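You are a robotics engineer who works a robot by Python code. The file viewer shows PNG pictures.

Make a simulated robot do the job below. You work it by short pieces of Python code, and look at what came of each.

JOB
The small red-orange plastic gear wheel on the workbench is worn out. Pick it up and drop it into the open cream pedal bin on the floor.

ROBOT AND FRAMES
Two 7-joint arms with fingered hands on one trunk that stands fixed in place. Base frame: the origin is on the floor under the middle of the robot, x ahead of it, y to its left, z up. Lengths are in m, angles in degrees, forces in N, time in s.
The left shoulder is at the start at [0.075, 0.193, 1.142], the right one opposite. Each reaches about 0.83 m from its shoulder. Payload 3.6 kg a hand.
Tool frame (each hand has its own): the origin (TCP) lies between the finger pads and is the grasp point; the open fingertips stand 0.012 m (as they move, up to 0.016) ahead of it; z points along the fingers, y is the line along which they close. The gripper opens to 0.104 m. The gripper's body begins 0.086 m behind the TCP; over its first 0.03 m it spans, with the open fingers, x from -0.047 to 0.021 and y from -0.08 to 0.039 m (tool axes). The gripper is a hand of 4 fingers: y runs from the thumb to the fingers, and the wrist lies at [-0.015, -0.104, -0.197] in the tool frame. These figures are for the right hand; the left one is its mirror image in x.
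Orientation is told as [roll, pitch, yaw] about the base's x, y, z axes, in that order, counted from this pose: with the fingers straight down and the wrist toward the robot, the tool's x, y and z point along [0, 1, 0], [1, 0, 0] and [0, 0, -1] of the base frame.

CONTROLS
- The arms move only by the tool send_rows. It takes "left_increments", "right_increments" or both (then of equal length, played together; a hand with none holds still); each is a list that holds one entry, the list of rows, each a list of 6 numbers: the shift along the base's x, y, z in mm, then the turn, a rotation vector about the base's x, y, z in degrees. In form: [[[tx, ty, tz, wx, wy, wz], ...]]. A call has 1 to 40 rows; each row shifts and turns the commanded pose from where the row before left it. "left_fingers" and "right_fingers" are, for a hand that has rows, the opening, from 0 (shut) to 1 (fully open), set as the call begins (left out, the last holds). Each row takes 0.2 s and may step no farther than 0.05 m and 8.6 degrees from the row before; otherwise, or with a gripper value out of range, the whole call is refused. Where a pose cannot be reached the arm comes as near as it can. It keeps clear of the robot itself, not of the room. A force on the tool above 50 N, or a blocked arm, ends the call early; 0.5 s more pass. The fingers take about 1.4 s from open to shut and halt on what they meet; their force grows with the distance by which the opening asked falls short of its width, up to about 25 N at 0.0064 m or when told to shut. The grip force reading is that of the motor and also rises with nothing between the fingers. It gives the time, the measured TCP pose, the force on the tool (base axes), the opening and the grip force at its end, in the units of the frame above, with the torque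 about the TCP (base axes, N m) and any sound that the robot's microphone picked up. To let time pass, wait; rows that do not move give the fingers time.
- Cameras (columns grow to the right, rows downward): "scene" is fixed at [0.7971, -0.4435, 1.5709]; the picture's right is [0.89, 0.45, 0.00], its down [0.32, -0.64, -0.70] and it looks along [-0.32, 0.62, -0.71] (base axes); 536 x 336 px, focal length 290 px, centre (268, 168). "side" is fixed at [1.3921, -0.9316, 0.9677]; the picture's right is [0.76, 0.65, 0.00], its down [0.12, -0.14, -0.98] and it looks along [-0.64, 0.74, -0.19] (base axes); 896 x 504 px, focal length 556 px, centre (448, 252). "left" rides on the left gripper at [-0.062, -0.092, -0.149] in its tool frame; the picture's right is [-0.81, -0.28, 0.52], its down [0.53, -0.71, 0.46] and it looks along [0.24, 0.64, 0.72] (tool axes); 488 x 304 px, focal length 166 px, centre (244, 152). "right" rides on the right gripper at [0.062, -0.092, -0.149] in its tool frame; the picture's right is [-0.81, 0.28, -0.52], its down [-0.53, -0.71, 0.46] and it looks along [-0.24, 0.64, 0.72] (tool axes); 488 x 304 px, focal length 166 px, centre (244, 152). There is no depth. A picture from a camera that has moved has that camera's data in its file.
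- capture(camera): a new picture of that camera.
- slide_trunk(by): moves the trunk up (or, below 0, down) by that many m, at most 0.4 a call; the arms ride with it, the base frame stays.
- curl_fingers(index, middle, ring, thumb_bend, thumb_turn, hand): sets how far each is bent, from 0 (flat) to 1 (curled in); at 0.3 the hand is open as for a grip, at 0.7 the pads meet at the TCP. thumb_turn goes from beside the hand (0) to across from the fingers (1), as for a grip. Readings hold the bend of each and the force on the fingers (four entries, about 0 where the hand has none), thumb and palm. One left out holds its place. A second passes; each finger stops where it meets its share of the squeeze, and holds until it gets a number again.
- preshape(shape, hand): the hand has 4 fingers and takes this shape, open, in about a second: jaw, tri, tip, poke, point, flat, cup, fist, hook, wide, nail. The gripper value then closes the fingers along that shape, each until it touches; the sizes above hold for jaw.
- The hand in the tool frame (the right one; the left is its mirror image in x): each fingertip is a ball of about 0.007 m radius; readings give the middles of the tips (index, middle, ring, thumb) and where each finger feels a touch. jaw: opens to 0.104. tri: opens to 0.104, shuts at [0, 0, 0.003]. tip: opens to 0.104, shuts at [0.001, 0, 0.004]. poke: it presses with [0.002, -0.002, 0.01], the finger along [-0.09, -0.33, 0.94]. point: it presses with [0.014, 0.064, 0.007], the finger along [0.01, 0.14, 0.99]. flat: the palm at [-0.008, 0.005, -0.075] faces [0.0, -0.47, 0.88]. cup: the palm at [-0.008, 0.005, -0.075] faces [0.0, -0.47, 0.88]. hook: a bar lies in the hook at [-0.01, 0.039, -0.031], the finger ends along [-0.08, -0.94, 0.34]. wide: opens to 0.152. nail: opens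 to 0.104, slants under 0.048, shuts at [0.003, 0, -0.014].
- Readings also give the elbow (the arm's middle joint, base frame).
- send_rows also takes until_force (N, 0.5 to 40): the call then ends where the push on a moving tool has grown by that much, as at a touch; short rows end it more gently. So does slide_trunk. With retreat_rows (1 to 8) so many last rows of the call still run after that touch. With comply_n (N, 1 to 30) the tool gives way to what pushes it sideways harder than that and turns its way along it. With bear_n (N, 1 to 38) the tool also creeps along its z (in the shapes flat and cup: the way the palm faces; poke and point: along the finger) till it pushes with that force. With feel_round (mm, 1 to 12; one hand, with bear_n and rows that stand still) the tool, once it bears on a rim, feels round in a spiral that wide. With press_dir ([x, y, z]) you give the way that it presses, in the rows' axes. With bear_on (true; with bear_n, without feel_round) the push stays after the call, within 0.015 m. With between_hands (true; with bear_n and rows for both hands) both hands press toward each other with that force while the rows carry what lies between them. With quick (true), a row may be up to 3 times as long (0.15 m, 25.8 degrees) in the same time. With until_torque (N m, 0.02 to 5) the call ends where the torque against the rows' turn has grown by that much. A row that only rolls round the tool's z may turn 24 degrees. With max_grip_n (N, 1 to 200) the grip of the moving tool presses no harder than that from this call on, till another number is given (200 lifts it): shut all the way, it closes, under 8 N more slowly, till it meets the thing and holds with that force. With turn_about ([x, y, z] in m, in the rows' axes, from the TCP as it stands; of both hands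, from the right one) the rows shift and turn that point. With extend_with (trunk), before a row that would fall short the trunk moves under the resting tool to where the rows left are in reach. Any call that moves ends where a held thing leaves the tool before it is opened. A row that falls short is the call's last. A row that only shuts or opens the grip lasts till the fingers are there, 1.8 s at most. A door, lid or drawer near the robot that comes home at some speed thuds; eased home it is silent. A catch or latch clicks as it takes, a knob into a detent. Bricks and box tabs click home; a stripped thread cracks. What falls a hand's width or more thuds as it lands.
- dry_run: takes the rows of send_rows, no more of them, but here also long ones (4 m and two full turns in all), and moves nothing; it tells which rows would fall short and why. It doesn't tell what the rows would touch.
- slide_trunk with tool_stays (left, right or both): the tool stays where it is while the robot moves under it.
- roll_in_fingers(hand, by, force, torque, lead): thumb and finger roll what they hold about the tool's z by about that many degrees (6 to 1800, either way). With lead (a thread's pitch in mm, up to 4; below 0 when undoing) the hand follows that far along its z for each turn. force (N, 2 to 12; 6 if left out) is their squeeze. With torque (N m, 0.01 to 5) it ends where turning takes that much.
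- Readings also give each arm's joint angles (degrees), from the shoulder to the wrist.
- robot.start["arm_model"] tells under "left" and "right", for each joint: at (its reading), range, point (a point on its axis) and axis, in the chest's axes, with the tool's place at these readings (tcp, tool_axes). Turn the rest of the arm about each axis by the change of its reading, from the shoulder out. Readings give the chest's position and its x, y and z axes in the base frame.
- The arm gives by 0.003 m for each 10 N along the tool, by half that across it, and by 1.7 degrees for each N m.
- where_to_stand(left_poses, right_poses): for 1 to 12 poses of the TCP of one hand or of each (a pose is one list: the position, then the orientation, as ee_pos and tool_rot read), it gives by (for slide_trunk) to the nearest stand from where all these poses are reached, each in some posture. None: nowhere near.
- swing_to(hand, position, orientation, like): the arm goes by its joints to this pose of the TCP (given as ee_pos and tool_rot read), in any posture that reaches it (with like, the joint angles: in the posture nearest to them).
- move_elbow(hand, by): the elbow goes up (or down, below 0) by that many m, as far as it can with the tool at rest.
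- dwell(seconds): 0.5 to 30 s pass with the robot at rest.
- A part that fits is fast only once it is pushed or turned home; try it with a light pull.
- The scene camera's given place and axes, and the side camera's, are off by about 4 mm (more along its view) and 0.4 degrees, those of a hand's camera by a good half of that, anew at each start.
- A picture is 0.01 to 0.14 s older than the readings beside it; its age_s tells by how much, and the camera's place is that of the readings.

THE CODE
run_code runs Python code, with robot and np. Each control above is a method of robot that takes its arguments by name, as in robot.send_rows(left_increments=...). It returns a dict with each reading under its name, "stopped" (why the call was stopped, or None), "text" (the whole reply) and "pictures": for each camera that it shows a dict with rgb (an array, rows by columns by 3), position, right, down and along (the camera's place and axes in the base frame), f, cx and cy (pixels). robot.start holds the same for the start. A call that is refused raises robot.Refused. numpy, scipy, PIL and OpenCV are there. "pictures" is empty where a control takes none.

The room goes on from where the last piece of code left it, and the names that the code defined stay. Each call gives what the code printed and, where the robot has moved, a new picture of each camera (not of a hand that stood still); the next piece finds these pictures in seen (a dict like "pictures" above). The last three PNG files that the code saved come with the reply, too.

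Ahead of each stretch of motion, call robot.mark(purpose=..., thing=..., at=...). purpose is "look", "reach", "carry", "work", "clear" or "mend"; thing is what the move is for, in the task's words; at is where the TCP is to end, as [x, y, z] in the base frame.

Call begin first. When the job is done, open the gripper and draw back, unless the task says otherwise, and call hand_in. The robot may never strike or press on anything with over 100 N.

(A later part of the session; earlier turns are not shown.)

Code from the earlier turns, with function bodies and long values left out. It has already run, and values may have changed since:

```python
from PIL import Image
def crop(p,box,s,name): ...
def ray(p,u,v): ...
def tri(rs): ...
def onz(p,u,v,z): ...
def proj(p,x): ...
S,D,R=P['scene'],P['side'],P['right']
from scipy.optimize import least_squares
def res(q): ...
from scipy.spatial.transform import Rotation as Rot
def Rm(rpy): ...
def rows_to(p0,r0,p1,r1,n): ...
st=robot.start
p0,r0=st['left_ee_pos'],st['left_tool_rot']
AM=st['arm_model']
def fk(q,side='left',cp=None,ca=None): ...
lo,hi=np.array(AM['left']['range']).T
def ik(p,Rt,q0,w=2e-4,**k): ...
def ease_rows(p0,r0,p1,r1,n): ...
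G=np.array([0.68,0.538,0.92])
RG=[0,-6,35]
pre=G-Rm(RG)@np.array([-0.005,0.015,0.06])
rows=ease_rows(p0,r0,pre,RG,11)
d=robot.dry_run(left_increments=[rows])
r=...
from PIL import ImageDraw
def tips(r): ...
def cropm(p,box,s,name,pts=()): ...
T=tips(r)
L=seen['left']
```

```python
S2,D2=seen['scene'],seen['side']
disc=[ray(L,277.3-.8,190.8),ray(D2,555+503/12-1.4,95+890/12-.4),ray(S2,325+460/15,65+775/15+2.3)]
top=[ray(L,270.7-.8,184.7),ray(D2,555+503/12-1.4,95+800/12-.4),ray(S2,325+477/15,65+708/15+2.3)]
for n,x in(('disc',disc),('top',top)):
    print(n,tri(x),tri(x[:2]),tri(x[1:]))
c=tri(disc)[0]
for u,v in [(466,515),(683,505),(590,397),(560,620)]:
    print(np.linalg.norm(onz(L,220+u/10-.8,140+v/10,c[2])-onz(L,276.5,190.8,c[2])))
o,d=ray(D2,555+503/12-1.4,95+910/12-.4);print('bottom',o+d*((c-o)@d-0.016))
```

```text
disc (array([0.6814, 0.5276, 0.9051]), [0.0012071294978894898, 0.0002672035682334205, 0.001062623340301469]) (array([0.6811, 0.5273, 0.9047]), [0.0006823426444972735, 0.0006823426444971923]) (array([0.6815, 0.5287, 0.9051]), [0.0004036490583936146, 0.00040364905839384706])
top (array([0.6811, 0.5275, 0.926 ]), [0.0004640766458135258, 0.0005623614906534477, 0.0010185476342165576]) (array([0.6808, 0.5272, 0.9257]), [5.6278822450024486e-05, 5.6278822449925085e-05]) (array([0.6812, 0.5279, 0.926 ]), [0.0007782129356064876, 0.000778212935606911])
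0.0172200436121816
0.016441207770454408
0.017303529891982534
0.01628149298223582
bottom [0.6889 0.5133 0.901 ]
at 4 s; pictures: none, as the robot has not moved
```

```python
Gp=np.array([0.681,0.5275,0.9178])-Rm(RG)@np.array([0,0.0016,0.004]);print(Gp)
rows=ease_rows(pre,RG,Gp,RG,6)
d=robot.dry_run(left_increments=[rows]);print(d['text'])
if 'every row is in reach' in d['text']:
    robot.mark(purpose='reach',thing='red-orange gear wheel',at=Gp.round(3).tolist())
    r=robot.send_rows(left_increments=[rows],left_fingers=0.4)
    def show(r):
        for k in r:
            if k in('stopped','t') or k.startswith('left') or 'sound' in k or k=='chest position':print(k,r[k])
    show(r);T=tips(r);print(T)
    L=robot.capture(camera='left')['pictures']['left'];D2=robot.capture(camera='side')['pictures']['side']
    cropm(L,(210,140,290,240),10,'a.png',list(T)+[[0.681,0.5275,0.926],[0.681,0.5275,0.905]])
    cropm(D2,(560,115,630,180),12,'b.png',T)
```

```text
[0.6794 0.5263 0.9216]
every row is in reach
left fingertips at the last pose, as now bent (base frame): [[0.713, 0.538, 0.921], [0.702, 0.553, 0.921], [0.655, 0.539, 0.975], [0.653, 0.507, 0.915]]
stopped None
t 5.4
left_ee_pos [0.6812, 0.5265, 0.9211]
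left_tool_rot [0.0, -6.0, 35.0]
left_wrist_force [0.3, -0.3, 0.8]
left_wrist_torque [0.04, 0.0, 0.01]
left_finger_gap 0.0388
left_grip_force 0.2
left_shape tri
left_bend [0.54, 0.54, 0.95, 0.56, 1.0]
left_finger forces [0.1, 0.1, 0.0, 0.0, 0.0, 0.0]
left_fingertips [[-0.0082, 0.0278, 0.0049], [0.0094, 0.028, 0.0039], [0.0244, -0.0069, -0.0555], [0.0002, -0.0279, 0.0031]]
left_joint angles [-41.9, 133.9, 37.1, 50.9, 93.5, -34.5, 48.7]
left_elbow [0.2995, 0.4046, 1.1883]
left joints allow a turn about the tool's z of [20.0, -40.0]
chest position [0.0579, -0.0006, 1.1502]
[[0.709  0.5359 0.9191]
 [0.699  0.5504 0.9201]
 [0.6568 0.5392 0.9756]
 [0.6586 0.5109 0.9151]]
at 5 s; pictures: scene, left, side, a.png, b.png
```

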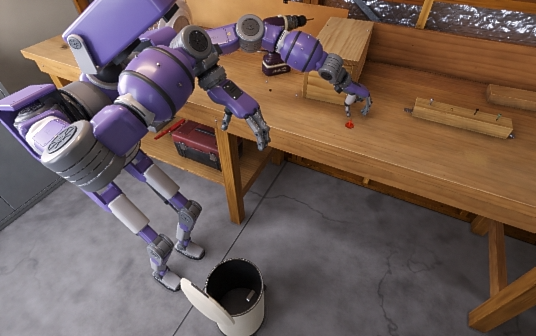

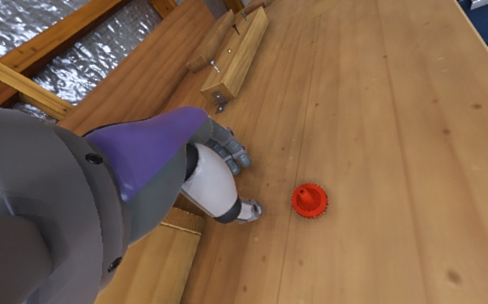

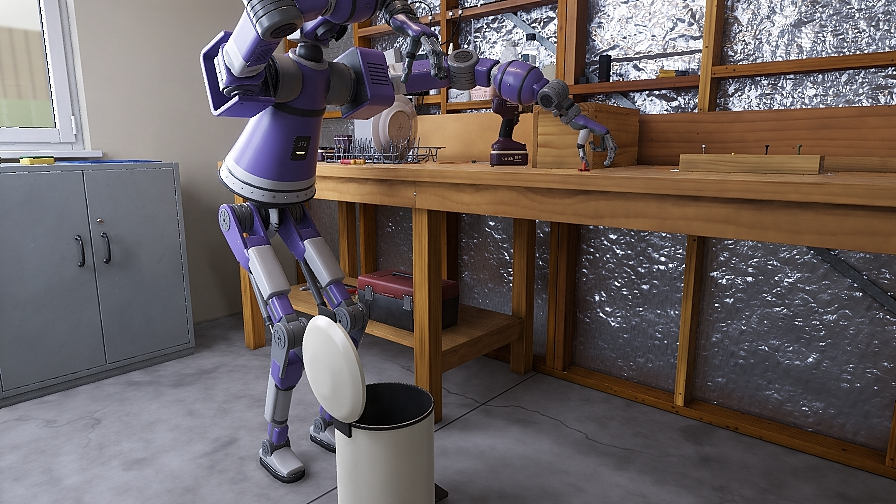

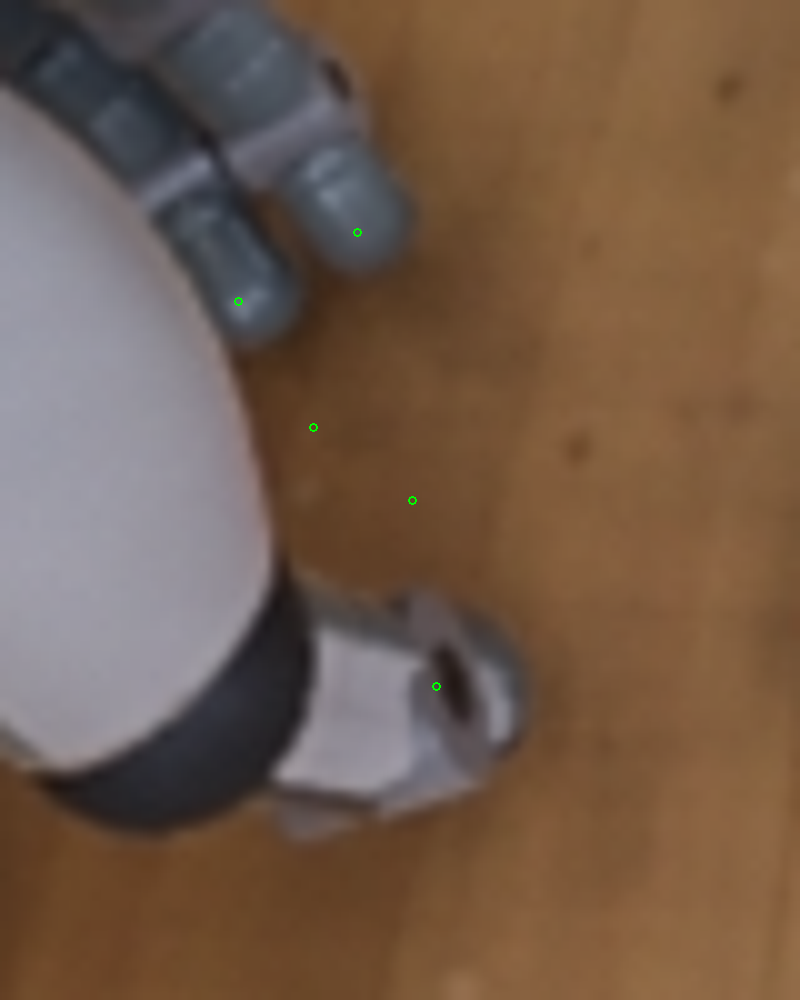

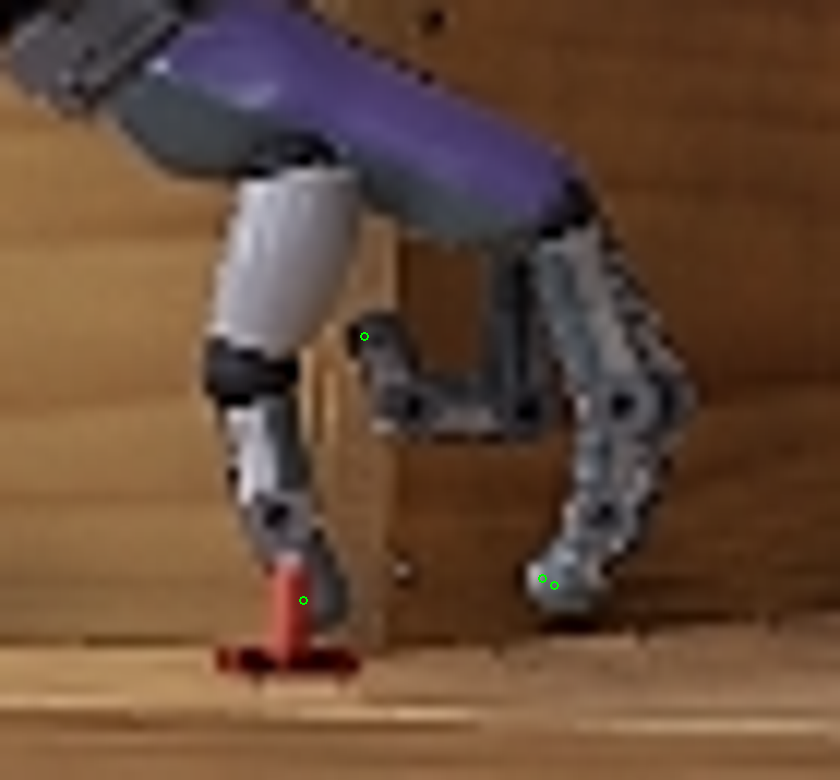

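```python
print(r['text'])
def redblob(p,near,rad):
    a=p['rgb'].astype(float);u0,v0=near
    m=(a[...,0]>1.9*a[...,1]+15)&(a[...,0]>80)
    vv,uu=np.mgrid[:a.shape[0],:a.shape[1]]
    m&=np.hypot(uu-u0,vv-v0)<rad
    return uu[m].mean()+.5,vv[m].mean()+.5,m.sum()
print(redblob(L,(310,200),30),redblob(seen['left'],(310,200),30))
L=robot.capture(camera='left')['pictures']['left'];D2=robot.capture(camera='side')['pictures']['side'];S2=robot.capture(camera='scene')['pictures']['scene']
print(redblob(L,(310,200),30))
cropm(L,(280,170,340,230),15,'a.png')
cropm(D2,(560,135,620,185),15,'b.png',T)
cropm(S2,(325,85,385,140),15,'c.png',T)
```

```text
t: 5.4
left_ee_pos: [0.6812, 0.5265, 0.9211]
left_tool_rot: [0.0, -6.0, 35.0]
left_wrist_force: [0.3, -0.3, 0.8]
left_wrist_torque: [0.04, 0.0, 0.01]
left_finger_gap: 0.0388
left_grip_force: 0.2
left_shape: tri
left_bend: [0.54, 0.54, 0.95, 0.56, 1.0]
left_finger forces: [0.1, 0.1, 0.0, 0.0, 0.0, 0.0]
left_fingertips: [[-0.0082, 0.0278, 0.0049], [0.0094, 0.028, 0.0039], [0.0244, -0.0069, -0.0555], [0.0002, -0.0279, 0.0031]]
left_joint angles: [-41.9, 133.9, 37.1, 50.9, 93.5, -34.5, 48.7]
left_elbow: [0.2995, 0.4046, 1.1883]
right_ee_pos: [0.4952, 0.0199, 1.1199]
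right_tool_rot: [0.0, -0.1, 0.0]
right_wrist_force: [1.1, -0.2, 0.1]
right_wrist_torque: [0.0, 0.01, 0.02]
right_finger_gap: 0.1035
right_grip_force: 0.0
right_shape: jaw
right_bend: [0.3, 0.3, 0.3, 0.3, 0.97]
right_finger forces: [0.0, 0.1, 0.0, 0.1, 0.0, 0.0]
right_fingertips: [[0.0054, 0.0582, 0.0026], [-0.0108, 0.0594, 0.0048], [-0.0282, 0.059, -0.0002], [-0.0005, -0.0585, 0.0018]]
right_joint angles: [136.5, 19.6, -75.4, 104.9, -107.2, 101.7, -99.0]
right_elbow: [0.3636, -0.2696, 1.2338]
left joints allow a turn about the tool's z of: [20.0, -40.0]
trunk travel left (down, up): [-0.375, 0.161]
chest position: [0.0579, -0.0006, 1.1502]
chest axes: [[0.8652, 0.0, -0.5013], [0.0, 1.0, 0.0], [0.5013, 0.0, 0.8652]]
(np.float64(309.5140562248996), np.float64(200.6847389558233), np.int64(996)) (np.float64(309.49598796389165), np.float64(200.68054162487462), np.int64(997))
(np.float64(309.5250501002004), np.float64(200.69839679358716), np.int64(998))
at 5 s; pictures: a.png, b.png, c.png
```

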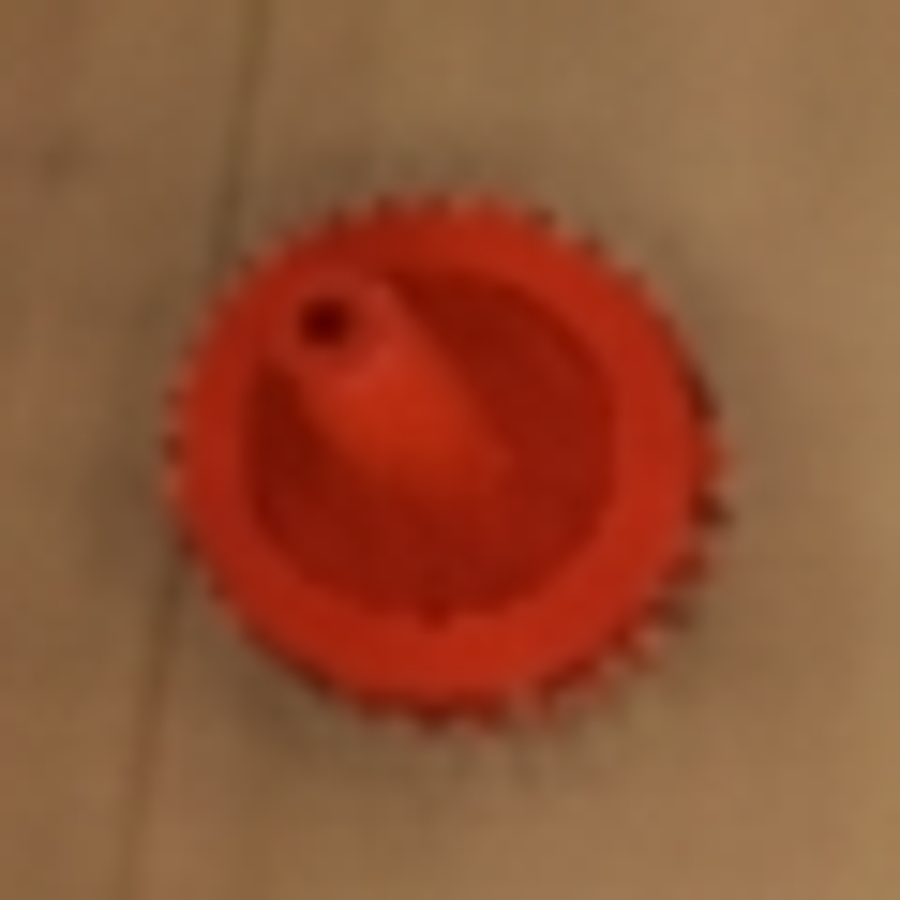

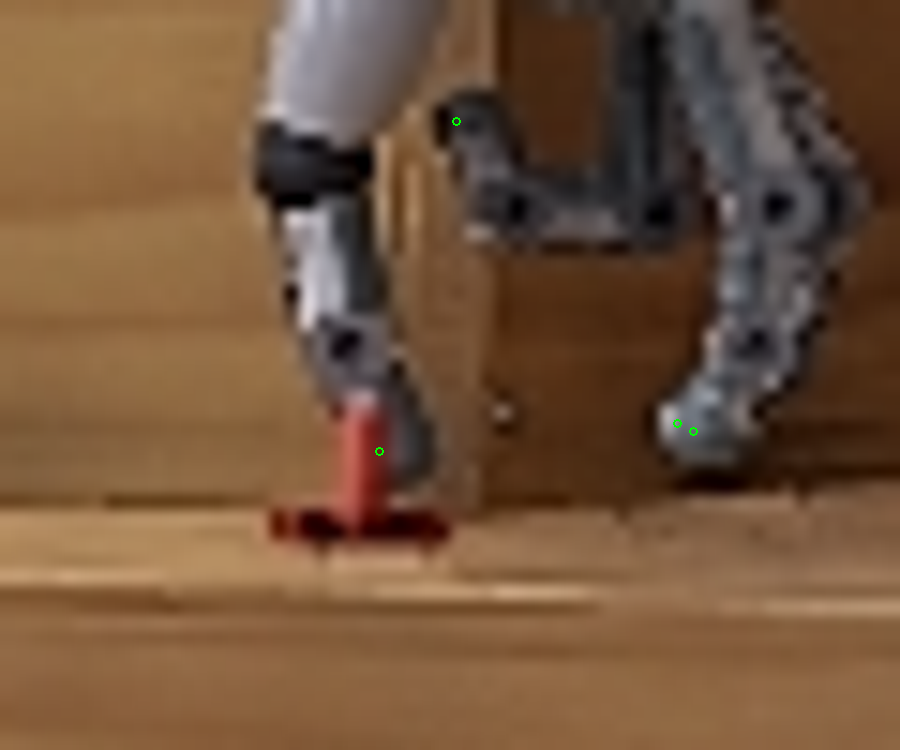

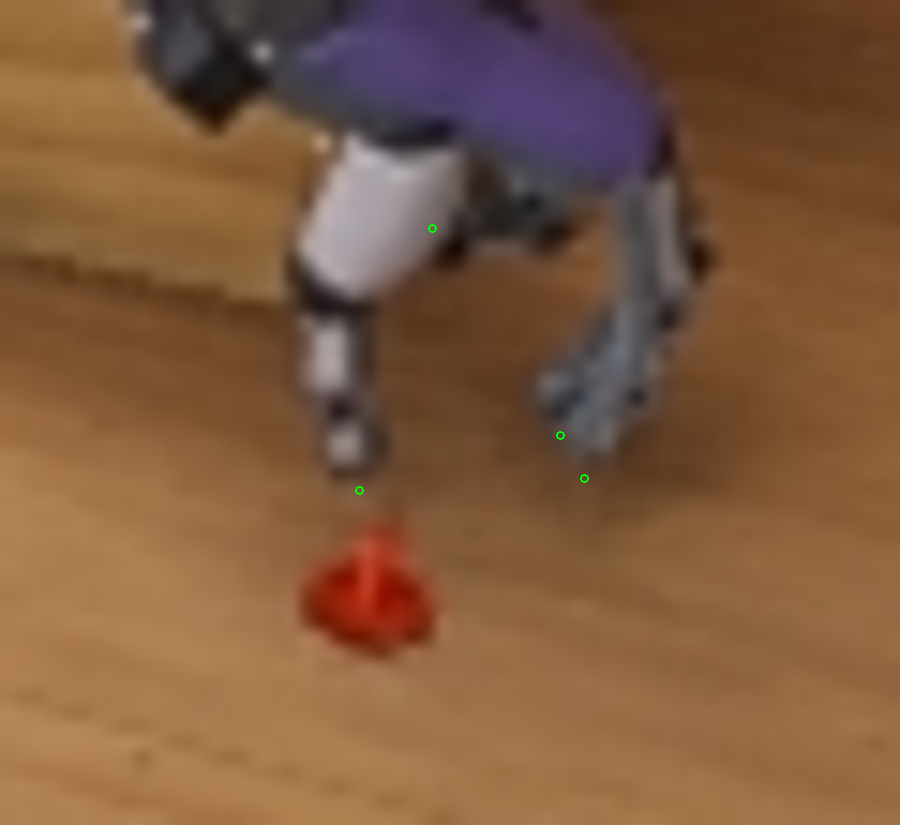

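```python
disc=[ray(L,280+440/15-.8,170+452/15),ray(D2,560+362/15-1.4,135+522/15-.4),ray(S2,325+370/15,85+605/15+2.4)]
top=[ray(L,280+325/15-.8,170+322/15),ray(D2,560+362/15-1.4,135+397/15-.4),ray(S2,325+385/15,85+537/15+2.4)]
for n,x in(('disc',disc),('top',top)):
    print(n,tri(x),tri(x[:2])[0],tri(x[1:])[0])
c=tri(disc)[0];tp=tri(top)[0]
Rt=Rm(r['left_tool_rot']);print('in tool',Rt.T@(c-r['left_ee_pos']),Rt.T@(tp-r['left_ee_pos']))
```

```text
disc (array([0.6766, 0.4621, 0.9058]), [0.00048695041628417715, 0.000744863027126734, 0.0010068491072512489]) [0.6767 0.4617 0.9052] [0.676  0.4639 0.9053]
top (array([0.6761, 0.4615, 0.9278]), [0.00026575725308545443, 0.000616313383018304, 0.00036774789399812686]) [0.676  0.4614 0.9277] [0.6759 0.4616 0.9277]
in tool [-0.0501 -0.0421  0.0109] [-0.0504 -0.0405 -0.011 ]
at 5 s; pictures: none, as the robot has not moved
```

```python
gear=np.array([0.6763,0.4616])
Gp2=np.r_[gear,0.9185]-Rm(RG)@np.array([0,0.0016,0.004]);cur=np.array(r['left_ee_pos']);print(Gp2,cur)
n=8;s=np.linspace(0,1,n+1);h=0.5-0.5*np.cos(np.pi*s)
path=cur+np.outer(h,Gp2-cur);path[:,2]+=0.02*np.sin(np.pi*s)
rows=[[*map(float,d*1000),0,0,0] for d in np.diff(path,axis=0)]
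d=robot.dry_run(left_increments=[rows]);print(d['text'])
if 'every row is in reach' in d['text']:
    robot.mark(purpose='mend',thing='red-orange gear wheel',at=Gp2.round(3).tolist())
    r=robot.send_rows(left_increments=[rows])
    show(r);T=tips(r);print(T)
    L=robot.capture(camera='left')['pictures']['left'];D2=robot.capture(camera='side')['pictures']['side']
    cropm(L,(210,140,290,240),10,'a.png',list(T)+[[*gear,0.9275],[*gear,0.9055]])
    cropm(D2,(550,115,620,180),12,'b.png',T)
```

```text
[0.6747 0.4604 0.9223] [0.6812 0.5265 0.9211]
every row is in reach
left fingertips at the last pose, as now bent (base frame): [[0.701, 0.47, 0.922], [0.692, 0.484, 0.922], [0.649, 0.473, 0.977], [0.651, 0.444, 0.917]]
stopped None
t 7.4
left_ee_pos [0.6735, 0.4601, 0.9201]
left_tool_rot [0.0, -6.0, 35.0]
left_wrist_force [-0.5, 0.2, 0.6]
left_wrist_torque [-0.02, 0.02, -0.01]
left_finger_gap 0.0388
left_grip_force 0.1
left_shape tri
left_bend [0.54, 0.54, 0.95, 0.56, 1.0]
left_finger forces [0.1, 0.0, 0.0, 0.0, 0.0, 0.0]
left_fingertips [[-0.0082, 0.0278, 0.0049], [0.0094, 0.028, 0.0039], [0.0244, -0.0069, -0.0555], [0.0002, -0.0279, 0.0031]]
left_joint angles [-34.2, 135.9, 30.9, 67.4, 79.7, -37.0, 71.2]
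left_elbow [0.2968, 0.4002, 1.2198]
left joints allow a turn about the tool's z of [20.0, -50.0]
chest position [0.0579, -0.0006, 1.1502]
[[0.7013 0.4695 0.9181]
 [0.6913 0.484  0.9191]
 [0.6491 0.4728 0.9746]
 [0.6509 0.4445 0.9141]]
at 7 s; pictures: scene, left, side, a.png, b.png
```

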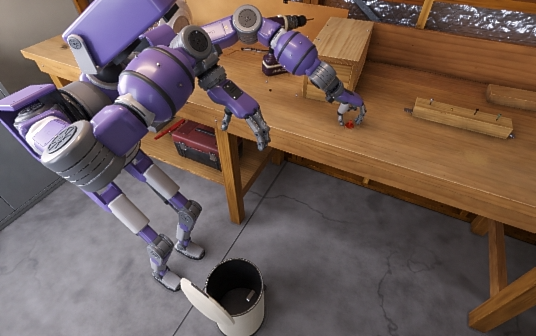

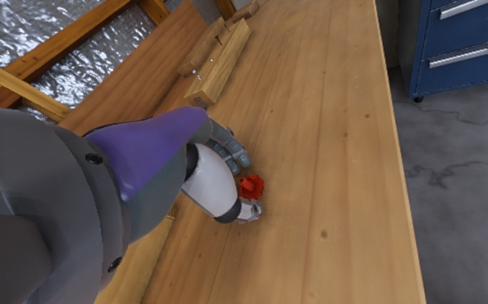

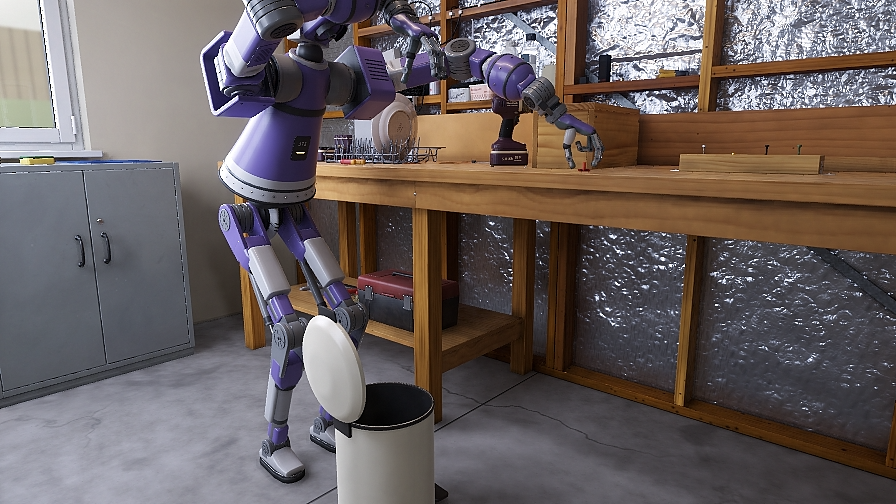

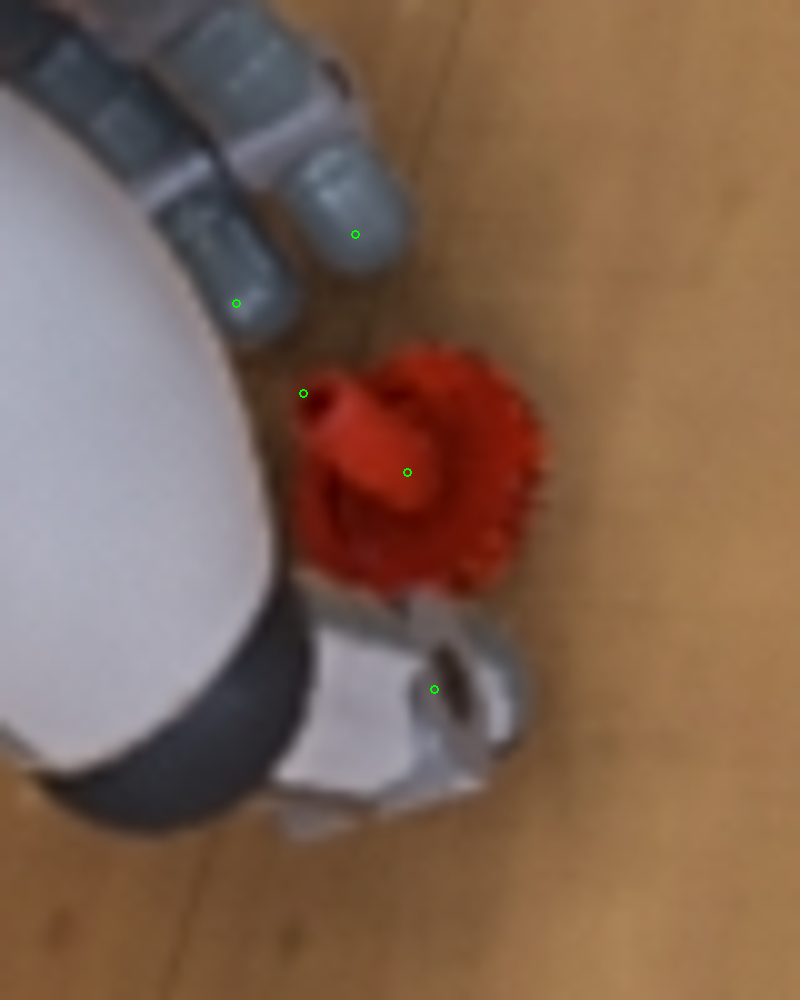

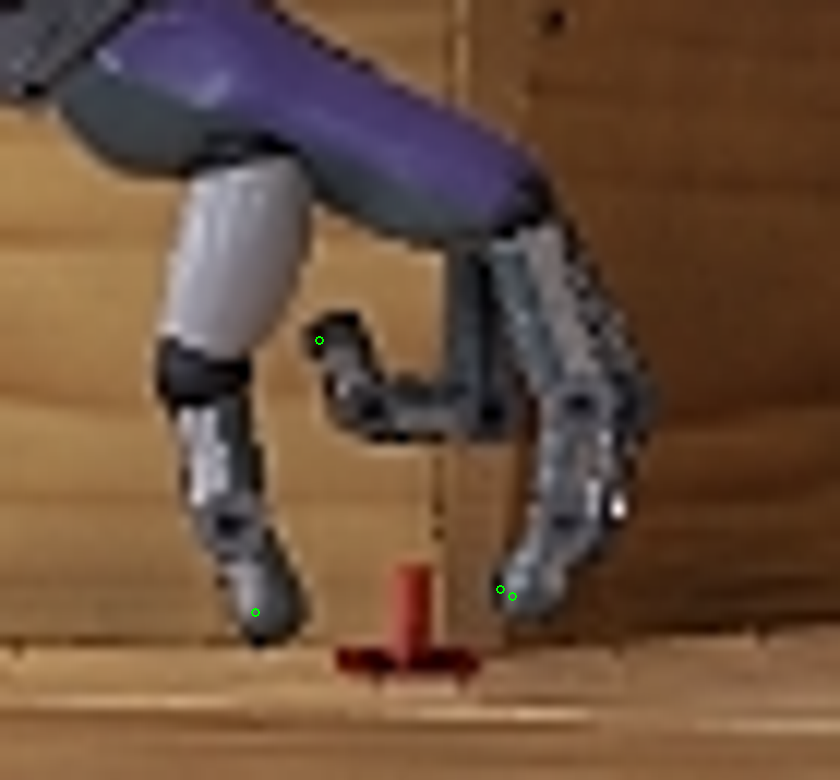

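```python
robot.mark(purpose='reach',thing='red-orange gear wheel',at=Gp2.round(3).tolist())
r=robot.send_rows(left_increments=[[[0,0,0,0,0,0]]],left_fingers=0,max_grip_n=9)
show(r);T=tips(r);print(T)
L=robot.capture(camera='left')['pictures']['left'];D2=robot.capture(camera='side')['pictures']['side']
cropm(L,(210,140,290,240),10,'a.png')
cropm(D2,(550,115,620,180),12,'b.png')
```

```text
stopped None
t 9.7
left_ee_pos [0.6735, 0.4602, 0.9204]
left_tool_rot [0.0, -6.0, 35.0]
left_wrist_force [-0.2, 0.5, 0.2]
left_mean force [0.05, -0.05, -0.04]
left_wrist_torque [-0.01, 0.0, 0.0]
left_finger_gap 0.0
left_grip_force 4.4
left_shape tri
left_bend [0.71, 0.71, 0.99, 0.72, 1.0]
left_finger forces [0.0, 0.1, 0.0, 0.0, 0.0, 0.0]
left_fingertips [[-0.0081, -0.0006, 0.0034], [0.0097, 0.0031, 0.0032], [0.0256, -0.0061, -0.0601], [-0.0004, -0.0037, 0.001]]
left_joint angles [-34.2, 135.9, 30.9, 67.3, 79.8, -37.0, 71.1]
left_elbow [0.2968, 0.4002, 1.2198]
left joints allow a turn about the tool's z of [20.0, -50.0]
chest position [0.0578, -0.0006, 1.1502]
[[0.6779 0.4534 0.917 ]
 [0.6707 0.4701 0.9175]
 [0.6487 0.4741 0.9795]
 [0.6708 0.4578 0.919 ]]
at 10 s; pictures: scene, left, side, a.png, b.png
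```

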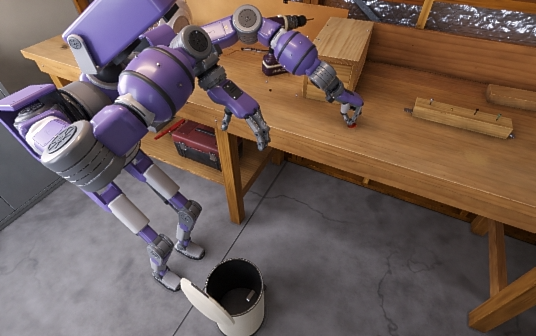

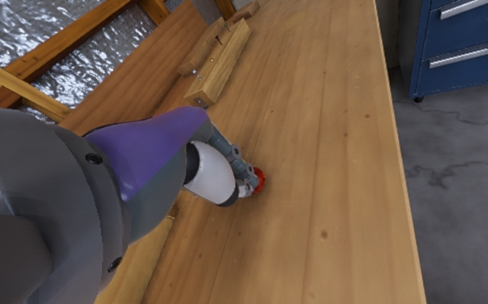

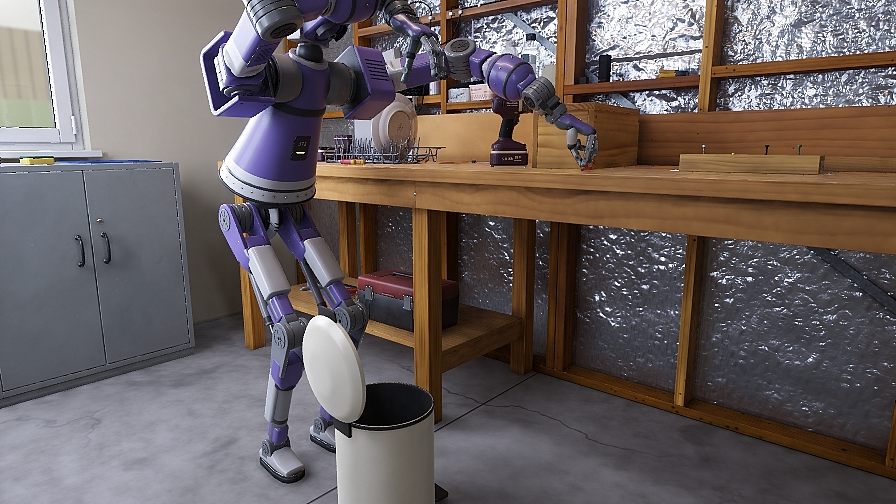

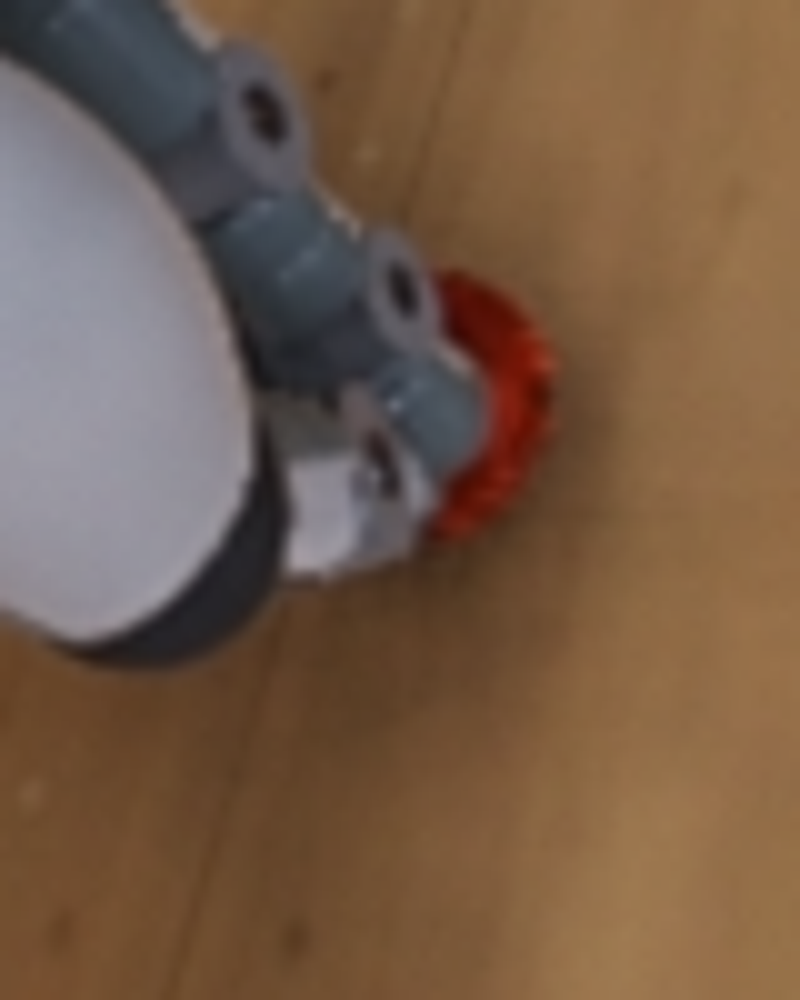

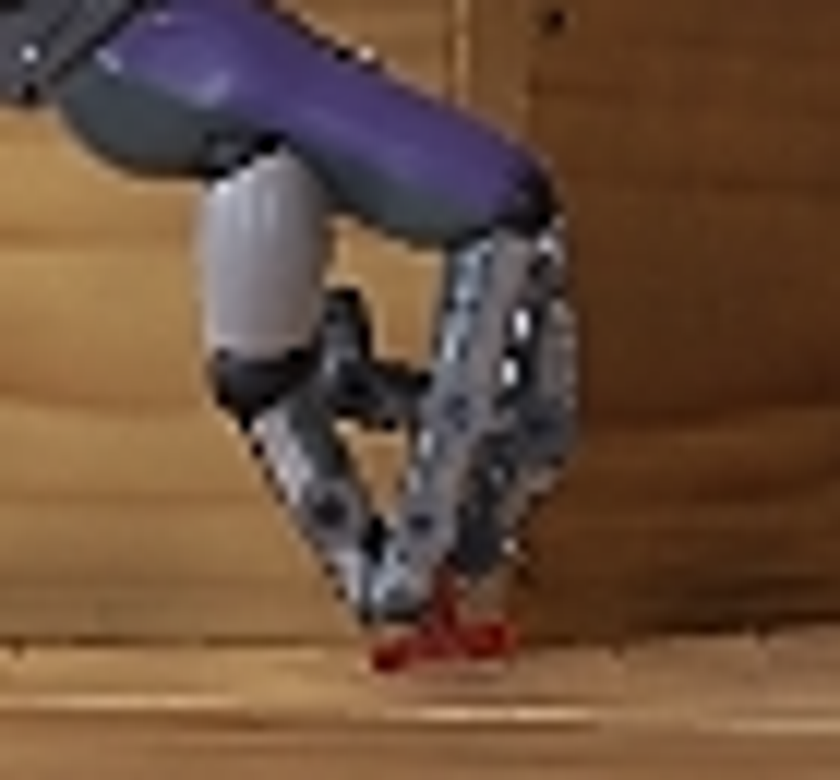

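```python
print(r['text'])
def avg(cam,n=6):
    ps=[robot.capture(camera=cam)['pictures'][cam] for _ in range(n)]
    p=dict(ps[-1]);p['rgb']=np.mean([q['rgb'] for q in ps],axis=0).astype(np.uint8);return p
def gam(p,g=0.7):
    p=dict(p);p['rgb']=(255*(p['rgb']/255.)**g).astype(np.uint8);return p
S2=avg('scene');D2=avg('side');R2=avg('right')
print(proj(R2,[0.68,0.46,0.91]))
cropm(gam(S2),(335,102,370,135),26,'a.png')
cropm(gam(D2),(570,148,602,176),28,'b.png')
cropm(gam(R2),(10,0,80,55),14,'c.png')
```

```text
t: 9.7
left_ee_pos: [0.6735, 0.4602, 0.9204]
left_tool_rot: [0.0, -6.0, 35.0]
left_wrist_force: [-0.2, 0.5, 0.2]
left_mean force: [0.05, -0.05, -0.04]
left_wrist_torque: [-0.01, 0.0, 0.0]
left_finger_gap: 0.0
left_grip_force: 4.4
left_shape: tri
left_bend: [0.71, 0.71, 0.99, 0.72, 1.0]
left_finger forces: [0.0, 0.1, 0.0, 0.0, 0.0, 0.0]
left_fingertips: [[-0.0081, -0.0006, 0.0034], [0.0097, 0.0031, 0.0032], [0.0256, -0.0061, -0.0601], [-0.0004, -0.0037, 0.001]]
left_joint angles: [-34.2, 135.9, 30.9, 67.3, 79.8, -37.0, 71.1]
left_elbow: [0.2968, 0.4002, 1.2198]
right_ee_pos: [0.4951, 0.0199, 1.1199]
right_tool_rot: [0.0, -0.1, 0.0]
right_wrist_force: [0.2, 0.2, -0.2]
right_mean force: [-0.07, -0.01, 0.03]
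right_wrist_torque: [-0.01, -0.01, 0.02]
right_finger_gap: 0.1035
right_grip_force: 0.1
right_shape: jaw
right_bend: [0.3, 0.3, 0.3, 0.3, 0.97]
right_finger forces: [0.0, 0.0, 0.0, 0.1, 0.0, 0.0]
right_fingertips: [[0.0054, 0.0582, 0.0026], [-0.0108, 0.0594, 0.0048], [-0.0282, 0.059, -0.0002], [-0.0005, -0.0585, 0.0018]]
right_joint angles: [136.4, 19.6, -75.4, 104.9, -107.2, 101.7, -99.0]
right_elbow: [0.3636, -0.2696, 1.2338]
left joints allow a turn about the tool's z of: [20.0, -50.0]
trunk travel left (down, up): [-0.375, 0.161]
chest position: [0.0578, -0.0006, 1.1502]
chest axes: [[0.8653, 0.0, -0.5013], [0.0, 1.0, 0.0], [0.5013, 0.0, 0.8653]]
[43.6777 39.7537]
at 10 s; pictures: a.png, b.png, c.png
```

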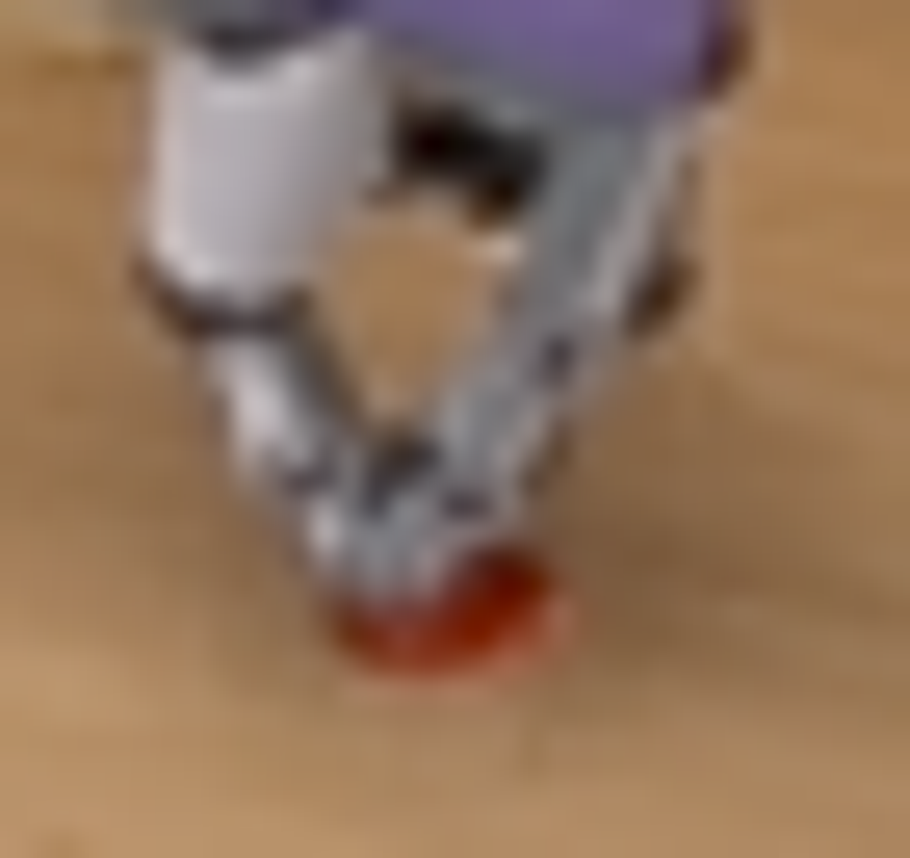

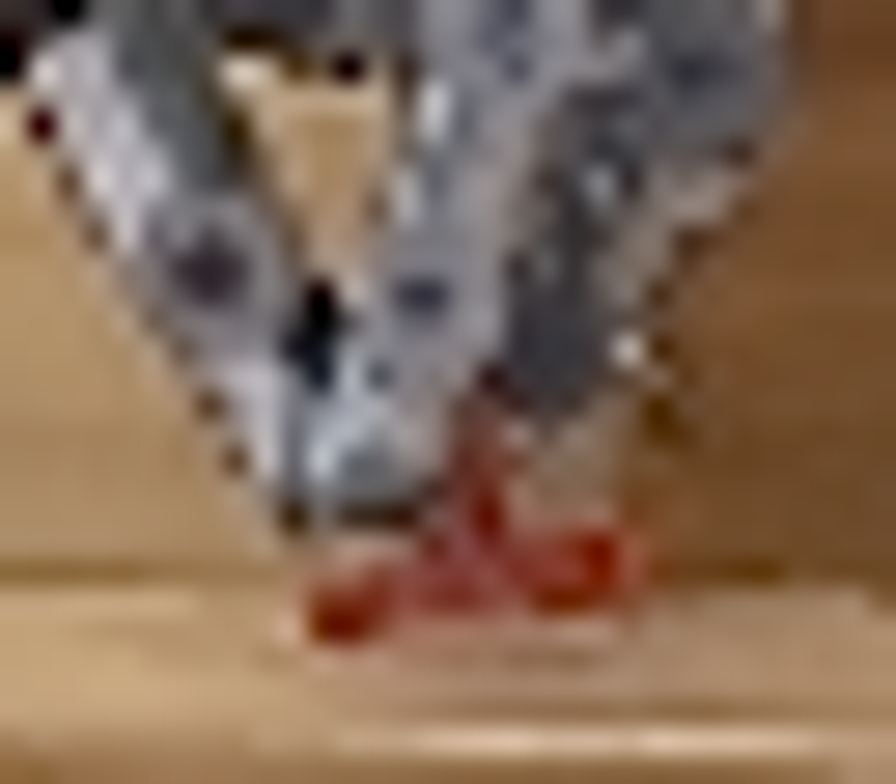

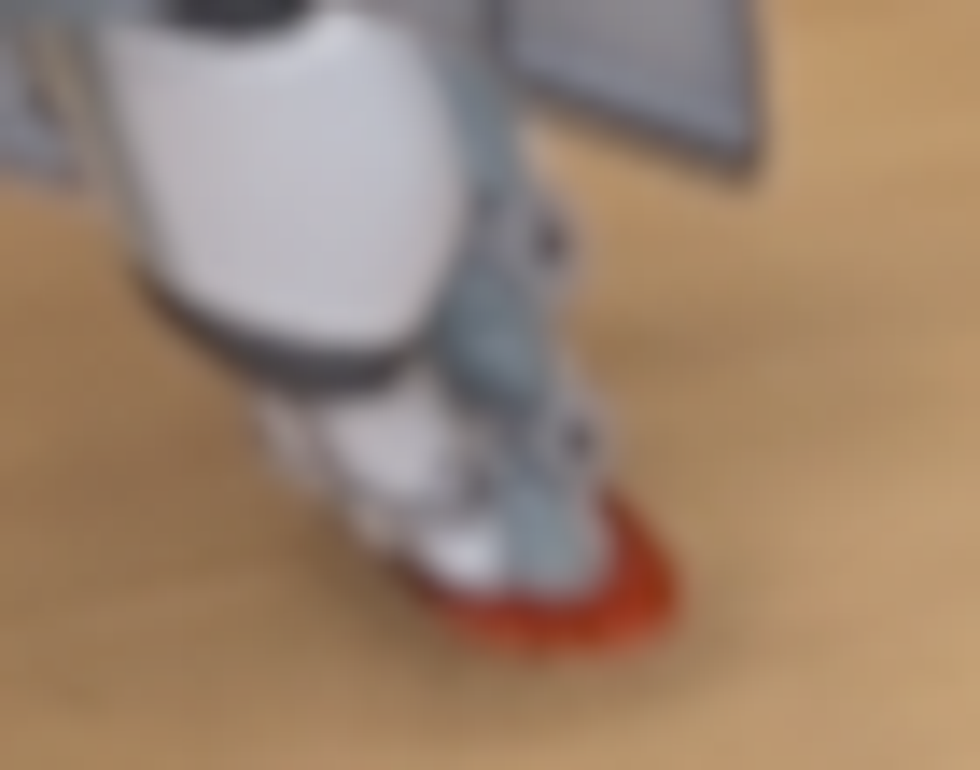

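```python
robot.mark(purpose='mend',thing='red-orange gear wheel',at=Gp2.round(3).tolist())
r=robot.preshape(shape='tip',hand='left')
show(r);T=tips(r);print(T)
L=avg('left',3);D2=avg('side',3)
cropm(L,(210,120,300,260),7,'a.png',T)
cropm(D2,(550,115,620,180),12,'b.png',T)
```

```text
stopped None
t 10.6
left_ee_pos [0.6735, 0.4602, 0.9205]
left_tool_rot [0.0, -6.0, 35.0]
left_wrist_force [-0.6, 0.2, -0.2]
left_wrist_torque [0.01, 0.0, 0.02]
left_finger_gap 0.0947
left_grip_force 0.1
left_shape tip
left_bend [0.33, 0.92, 0.95, 0.34, 0.98]
left_finger forces [0.1, 0.1, 0.0, 0.1, 0.1, 0.0]
left_fingertips [[-0.0022, 0.0532, 0.0036], [0.0096, -0.0052, -0.0442], [0.0252, -0.0077, -0.0556], [-0.0005, -0.055, 0.0027]]
left_joint angles [-34.2, 135.9, 30.9, 67.3, 79.8, -37.0, 71.1]
left_elbow [0.2968, 0.4002, 1.2198]
chest position [0.0578, -0.0006, 1.1502]
[[0.7184 0.489  0.9225]
 [0.66   0.4624 0.9639]
 [0.648  0.4731 0.975 ]
 [0.6292 0.4286 0.9121]]
at 11 s; pictures: scene, left, side, a.png, b.png
```

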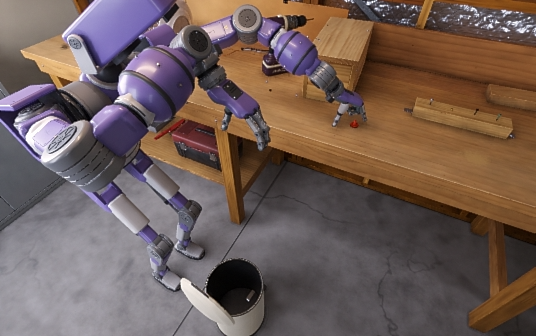

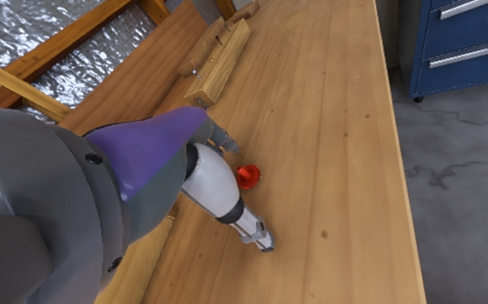

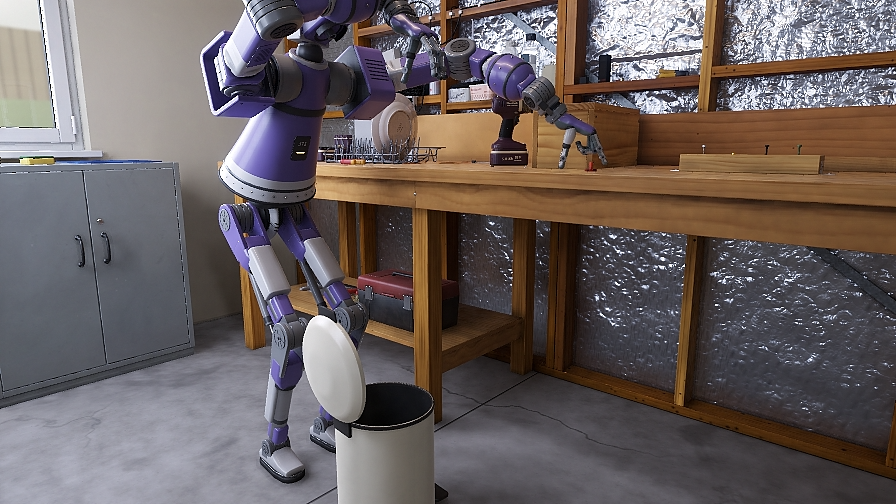

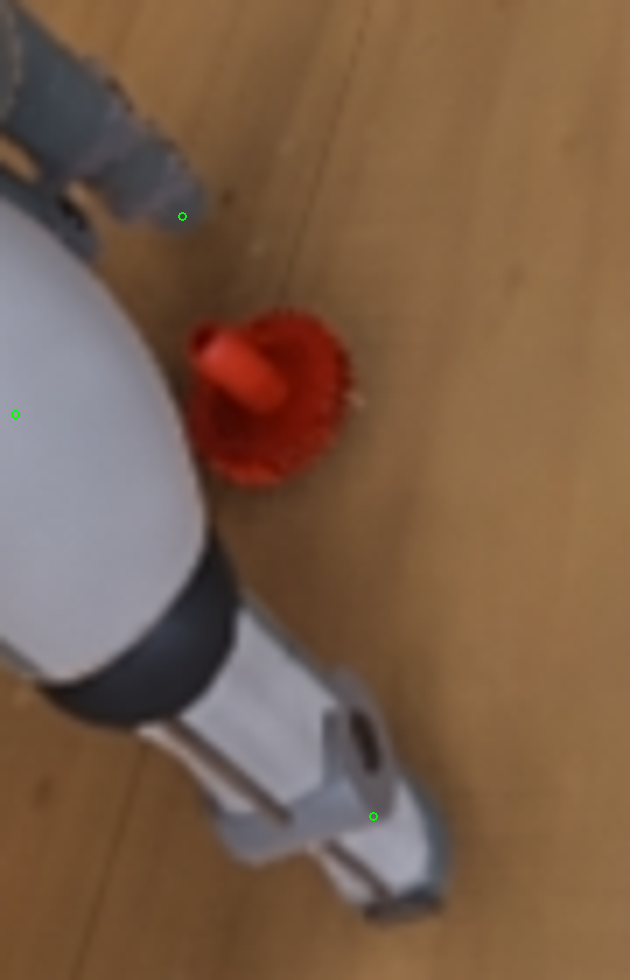

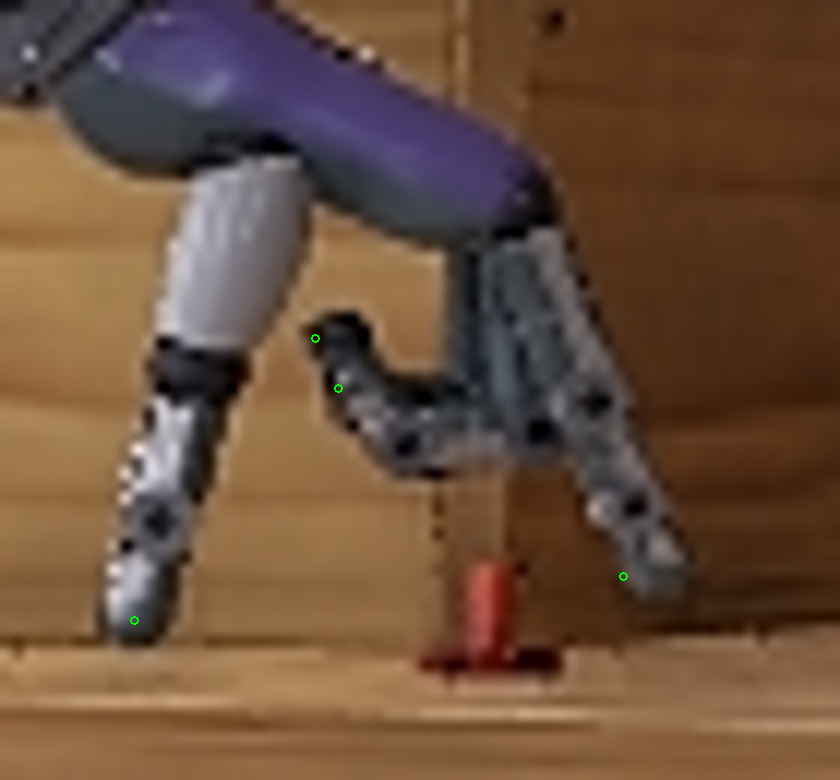

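```python
S2=avg('scene',3)
top=[ray(L,210+205/7-.8,120+340/7),ray(D2,550+491/12-1.4,115+563/12-.4)]
disc=[ray(L,210+268/7-.8,120+396/7),ray(D2,550+491/12-1.4,115+663/12-.4)]
print(tri(top),tri(disc))
print(onz(L,210+205/7-.8,120+340/7,0.9275),onz(L,210+268/7-.8,120+396/7,0.9055))
u,v,_=redblob(S2,(354,124),10);print(u,v,onz(S2,u,v+2.4,0.908))
Rt=Rm(r['left_tool_rot']);print('in tool',Rt.T@(tri(top)[0]-r['left_ee_pos']),Rt.T@(tri(disc)[0]-r['left_ee_pos']))
cropm(gam(L),(228,155,272,199),20,'a.png',[tri(top)[0],tri(disc)[0]])
r_=robot.capture(camera='left');print(r_['text'])
```

```text
(array([0.6905, 0.4712, 0.9262]), [0.00015511025673979595, 0.00015511025674008242]) (array([0.6908, 0.473 , 0.9039]), [0.00015874939745588802, 0.00015874939745558003])
[0.6897 0.4699 0.9275] [0.6899 0.4715 0.9055]
354.34444444444443 124.23333333333333 [0.6906 0.4753 0.908 ]
in tool [-0.0007  0.0207 -0.0036] [0.0006 0.0196 0.0188]
taken
at 11 s; pictures: a.png
```

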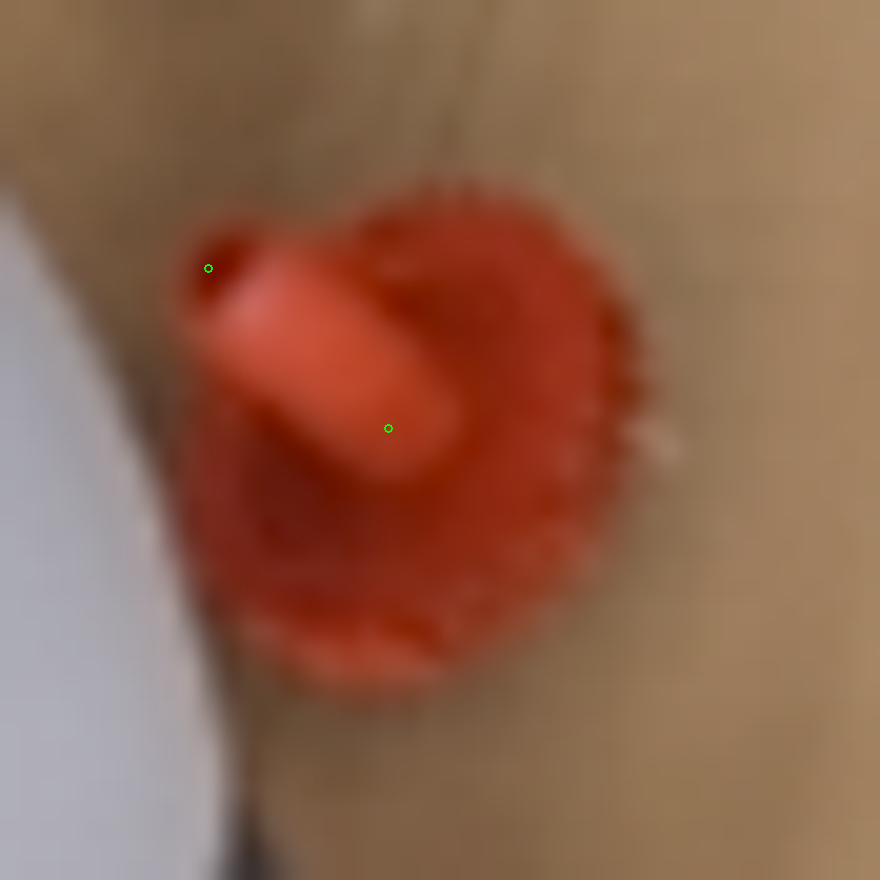

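```python
gear=np.array([0.6904,0.4715])
Gp3=np.r_[gear,0.9170]-Rm(RG)@np.array([-0.001,0.0,0.0035]);cur=np.array(r['left_ee_pos']);print(Gp3,cur)
rows=ease_rows(cur,RG,Gp3,RG,4)
robot.mark(purpose='mend',thing='red-orange gear wheel',at=Gp3.round(3).tolist())
r=robot.send_rows(left_increments=[rows],left_fingers=0.27)
show(r);T=tips(r);print(T)
L=avg('left',3);D2=avg('side',3)
cropm(gam(L),(220,150,280,220),14,'a.png',list(T)+[[*gear,0.9265],[*gear,0.917]])
cropm(D2,(555,125,625,180),12,'b.png',T)
```

```text
[0.6895 0.4721 0.9205] [0.6735 0.4602 0.9205]
stopped None
t 12.1
left_ee_pos [0.6895, 0.4718, 0.9225]
left_tool_rot [0.0, -6.0, 35.0]
left_wrist_force [-0.1, -0.3, 0.0]
left_wrist_torque [0.01, 0.01, 0.0]
left_finger_gap 0.036
left_grip_force 4.7
left_shape tip
left_bend [0.56, 0.93, 0.95, 0.52, 1.0]
left_finger forces [0.1, 0.0, 0.1, 0.0, 0.0, 0.0]
left_fingertips [[-0.0003, 0.0245, 0.0043], [0.0086, -0.0039, -0.047], [0.0246, -0.007, -0.0553], [-0.0005, -0.0262, 0.0038]]
left_joint angles [-38.4, 137.5, 33.9, 58.9, 86.2, -36.4, 62.8]
left_elbow [0.3075, 0.3876, 1.2073]
left joints allow a turn about the tool's z of [20.0, -40.0]
chest position [0.0578, -0.0007, 1.1502]
[[0.71   0.4858 0.9208]
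 [0.6774 0.4738 0.9688]
 [0.665  0.4846 0.9768]
 [0.6688 0.4567 0.916 ]]
at 12 s; pictures: scene, left, side, a.png, b.png
```

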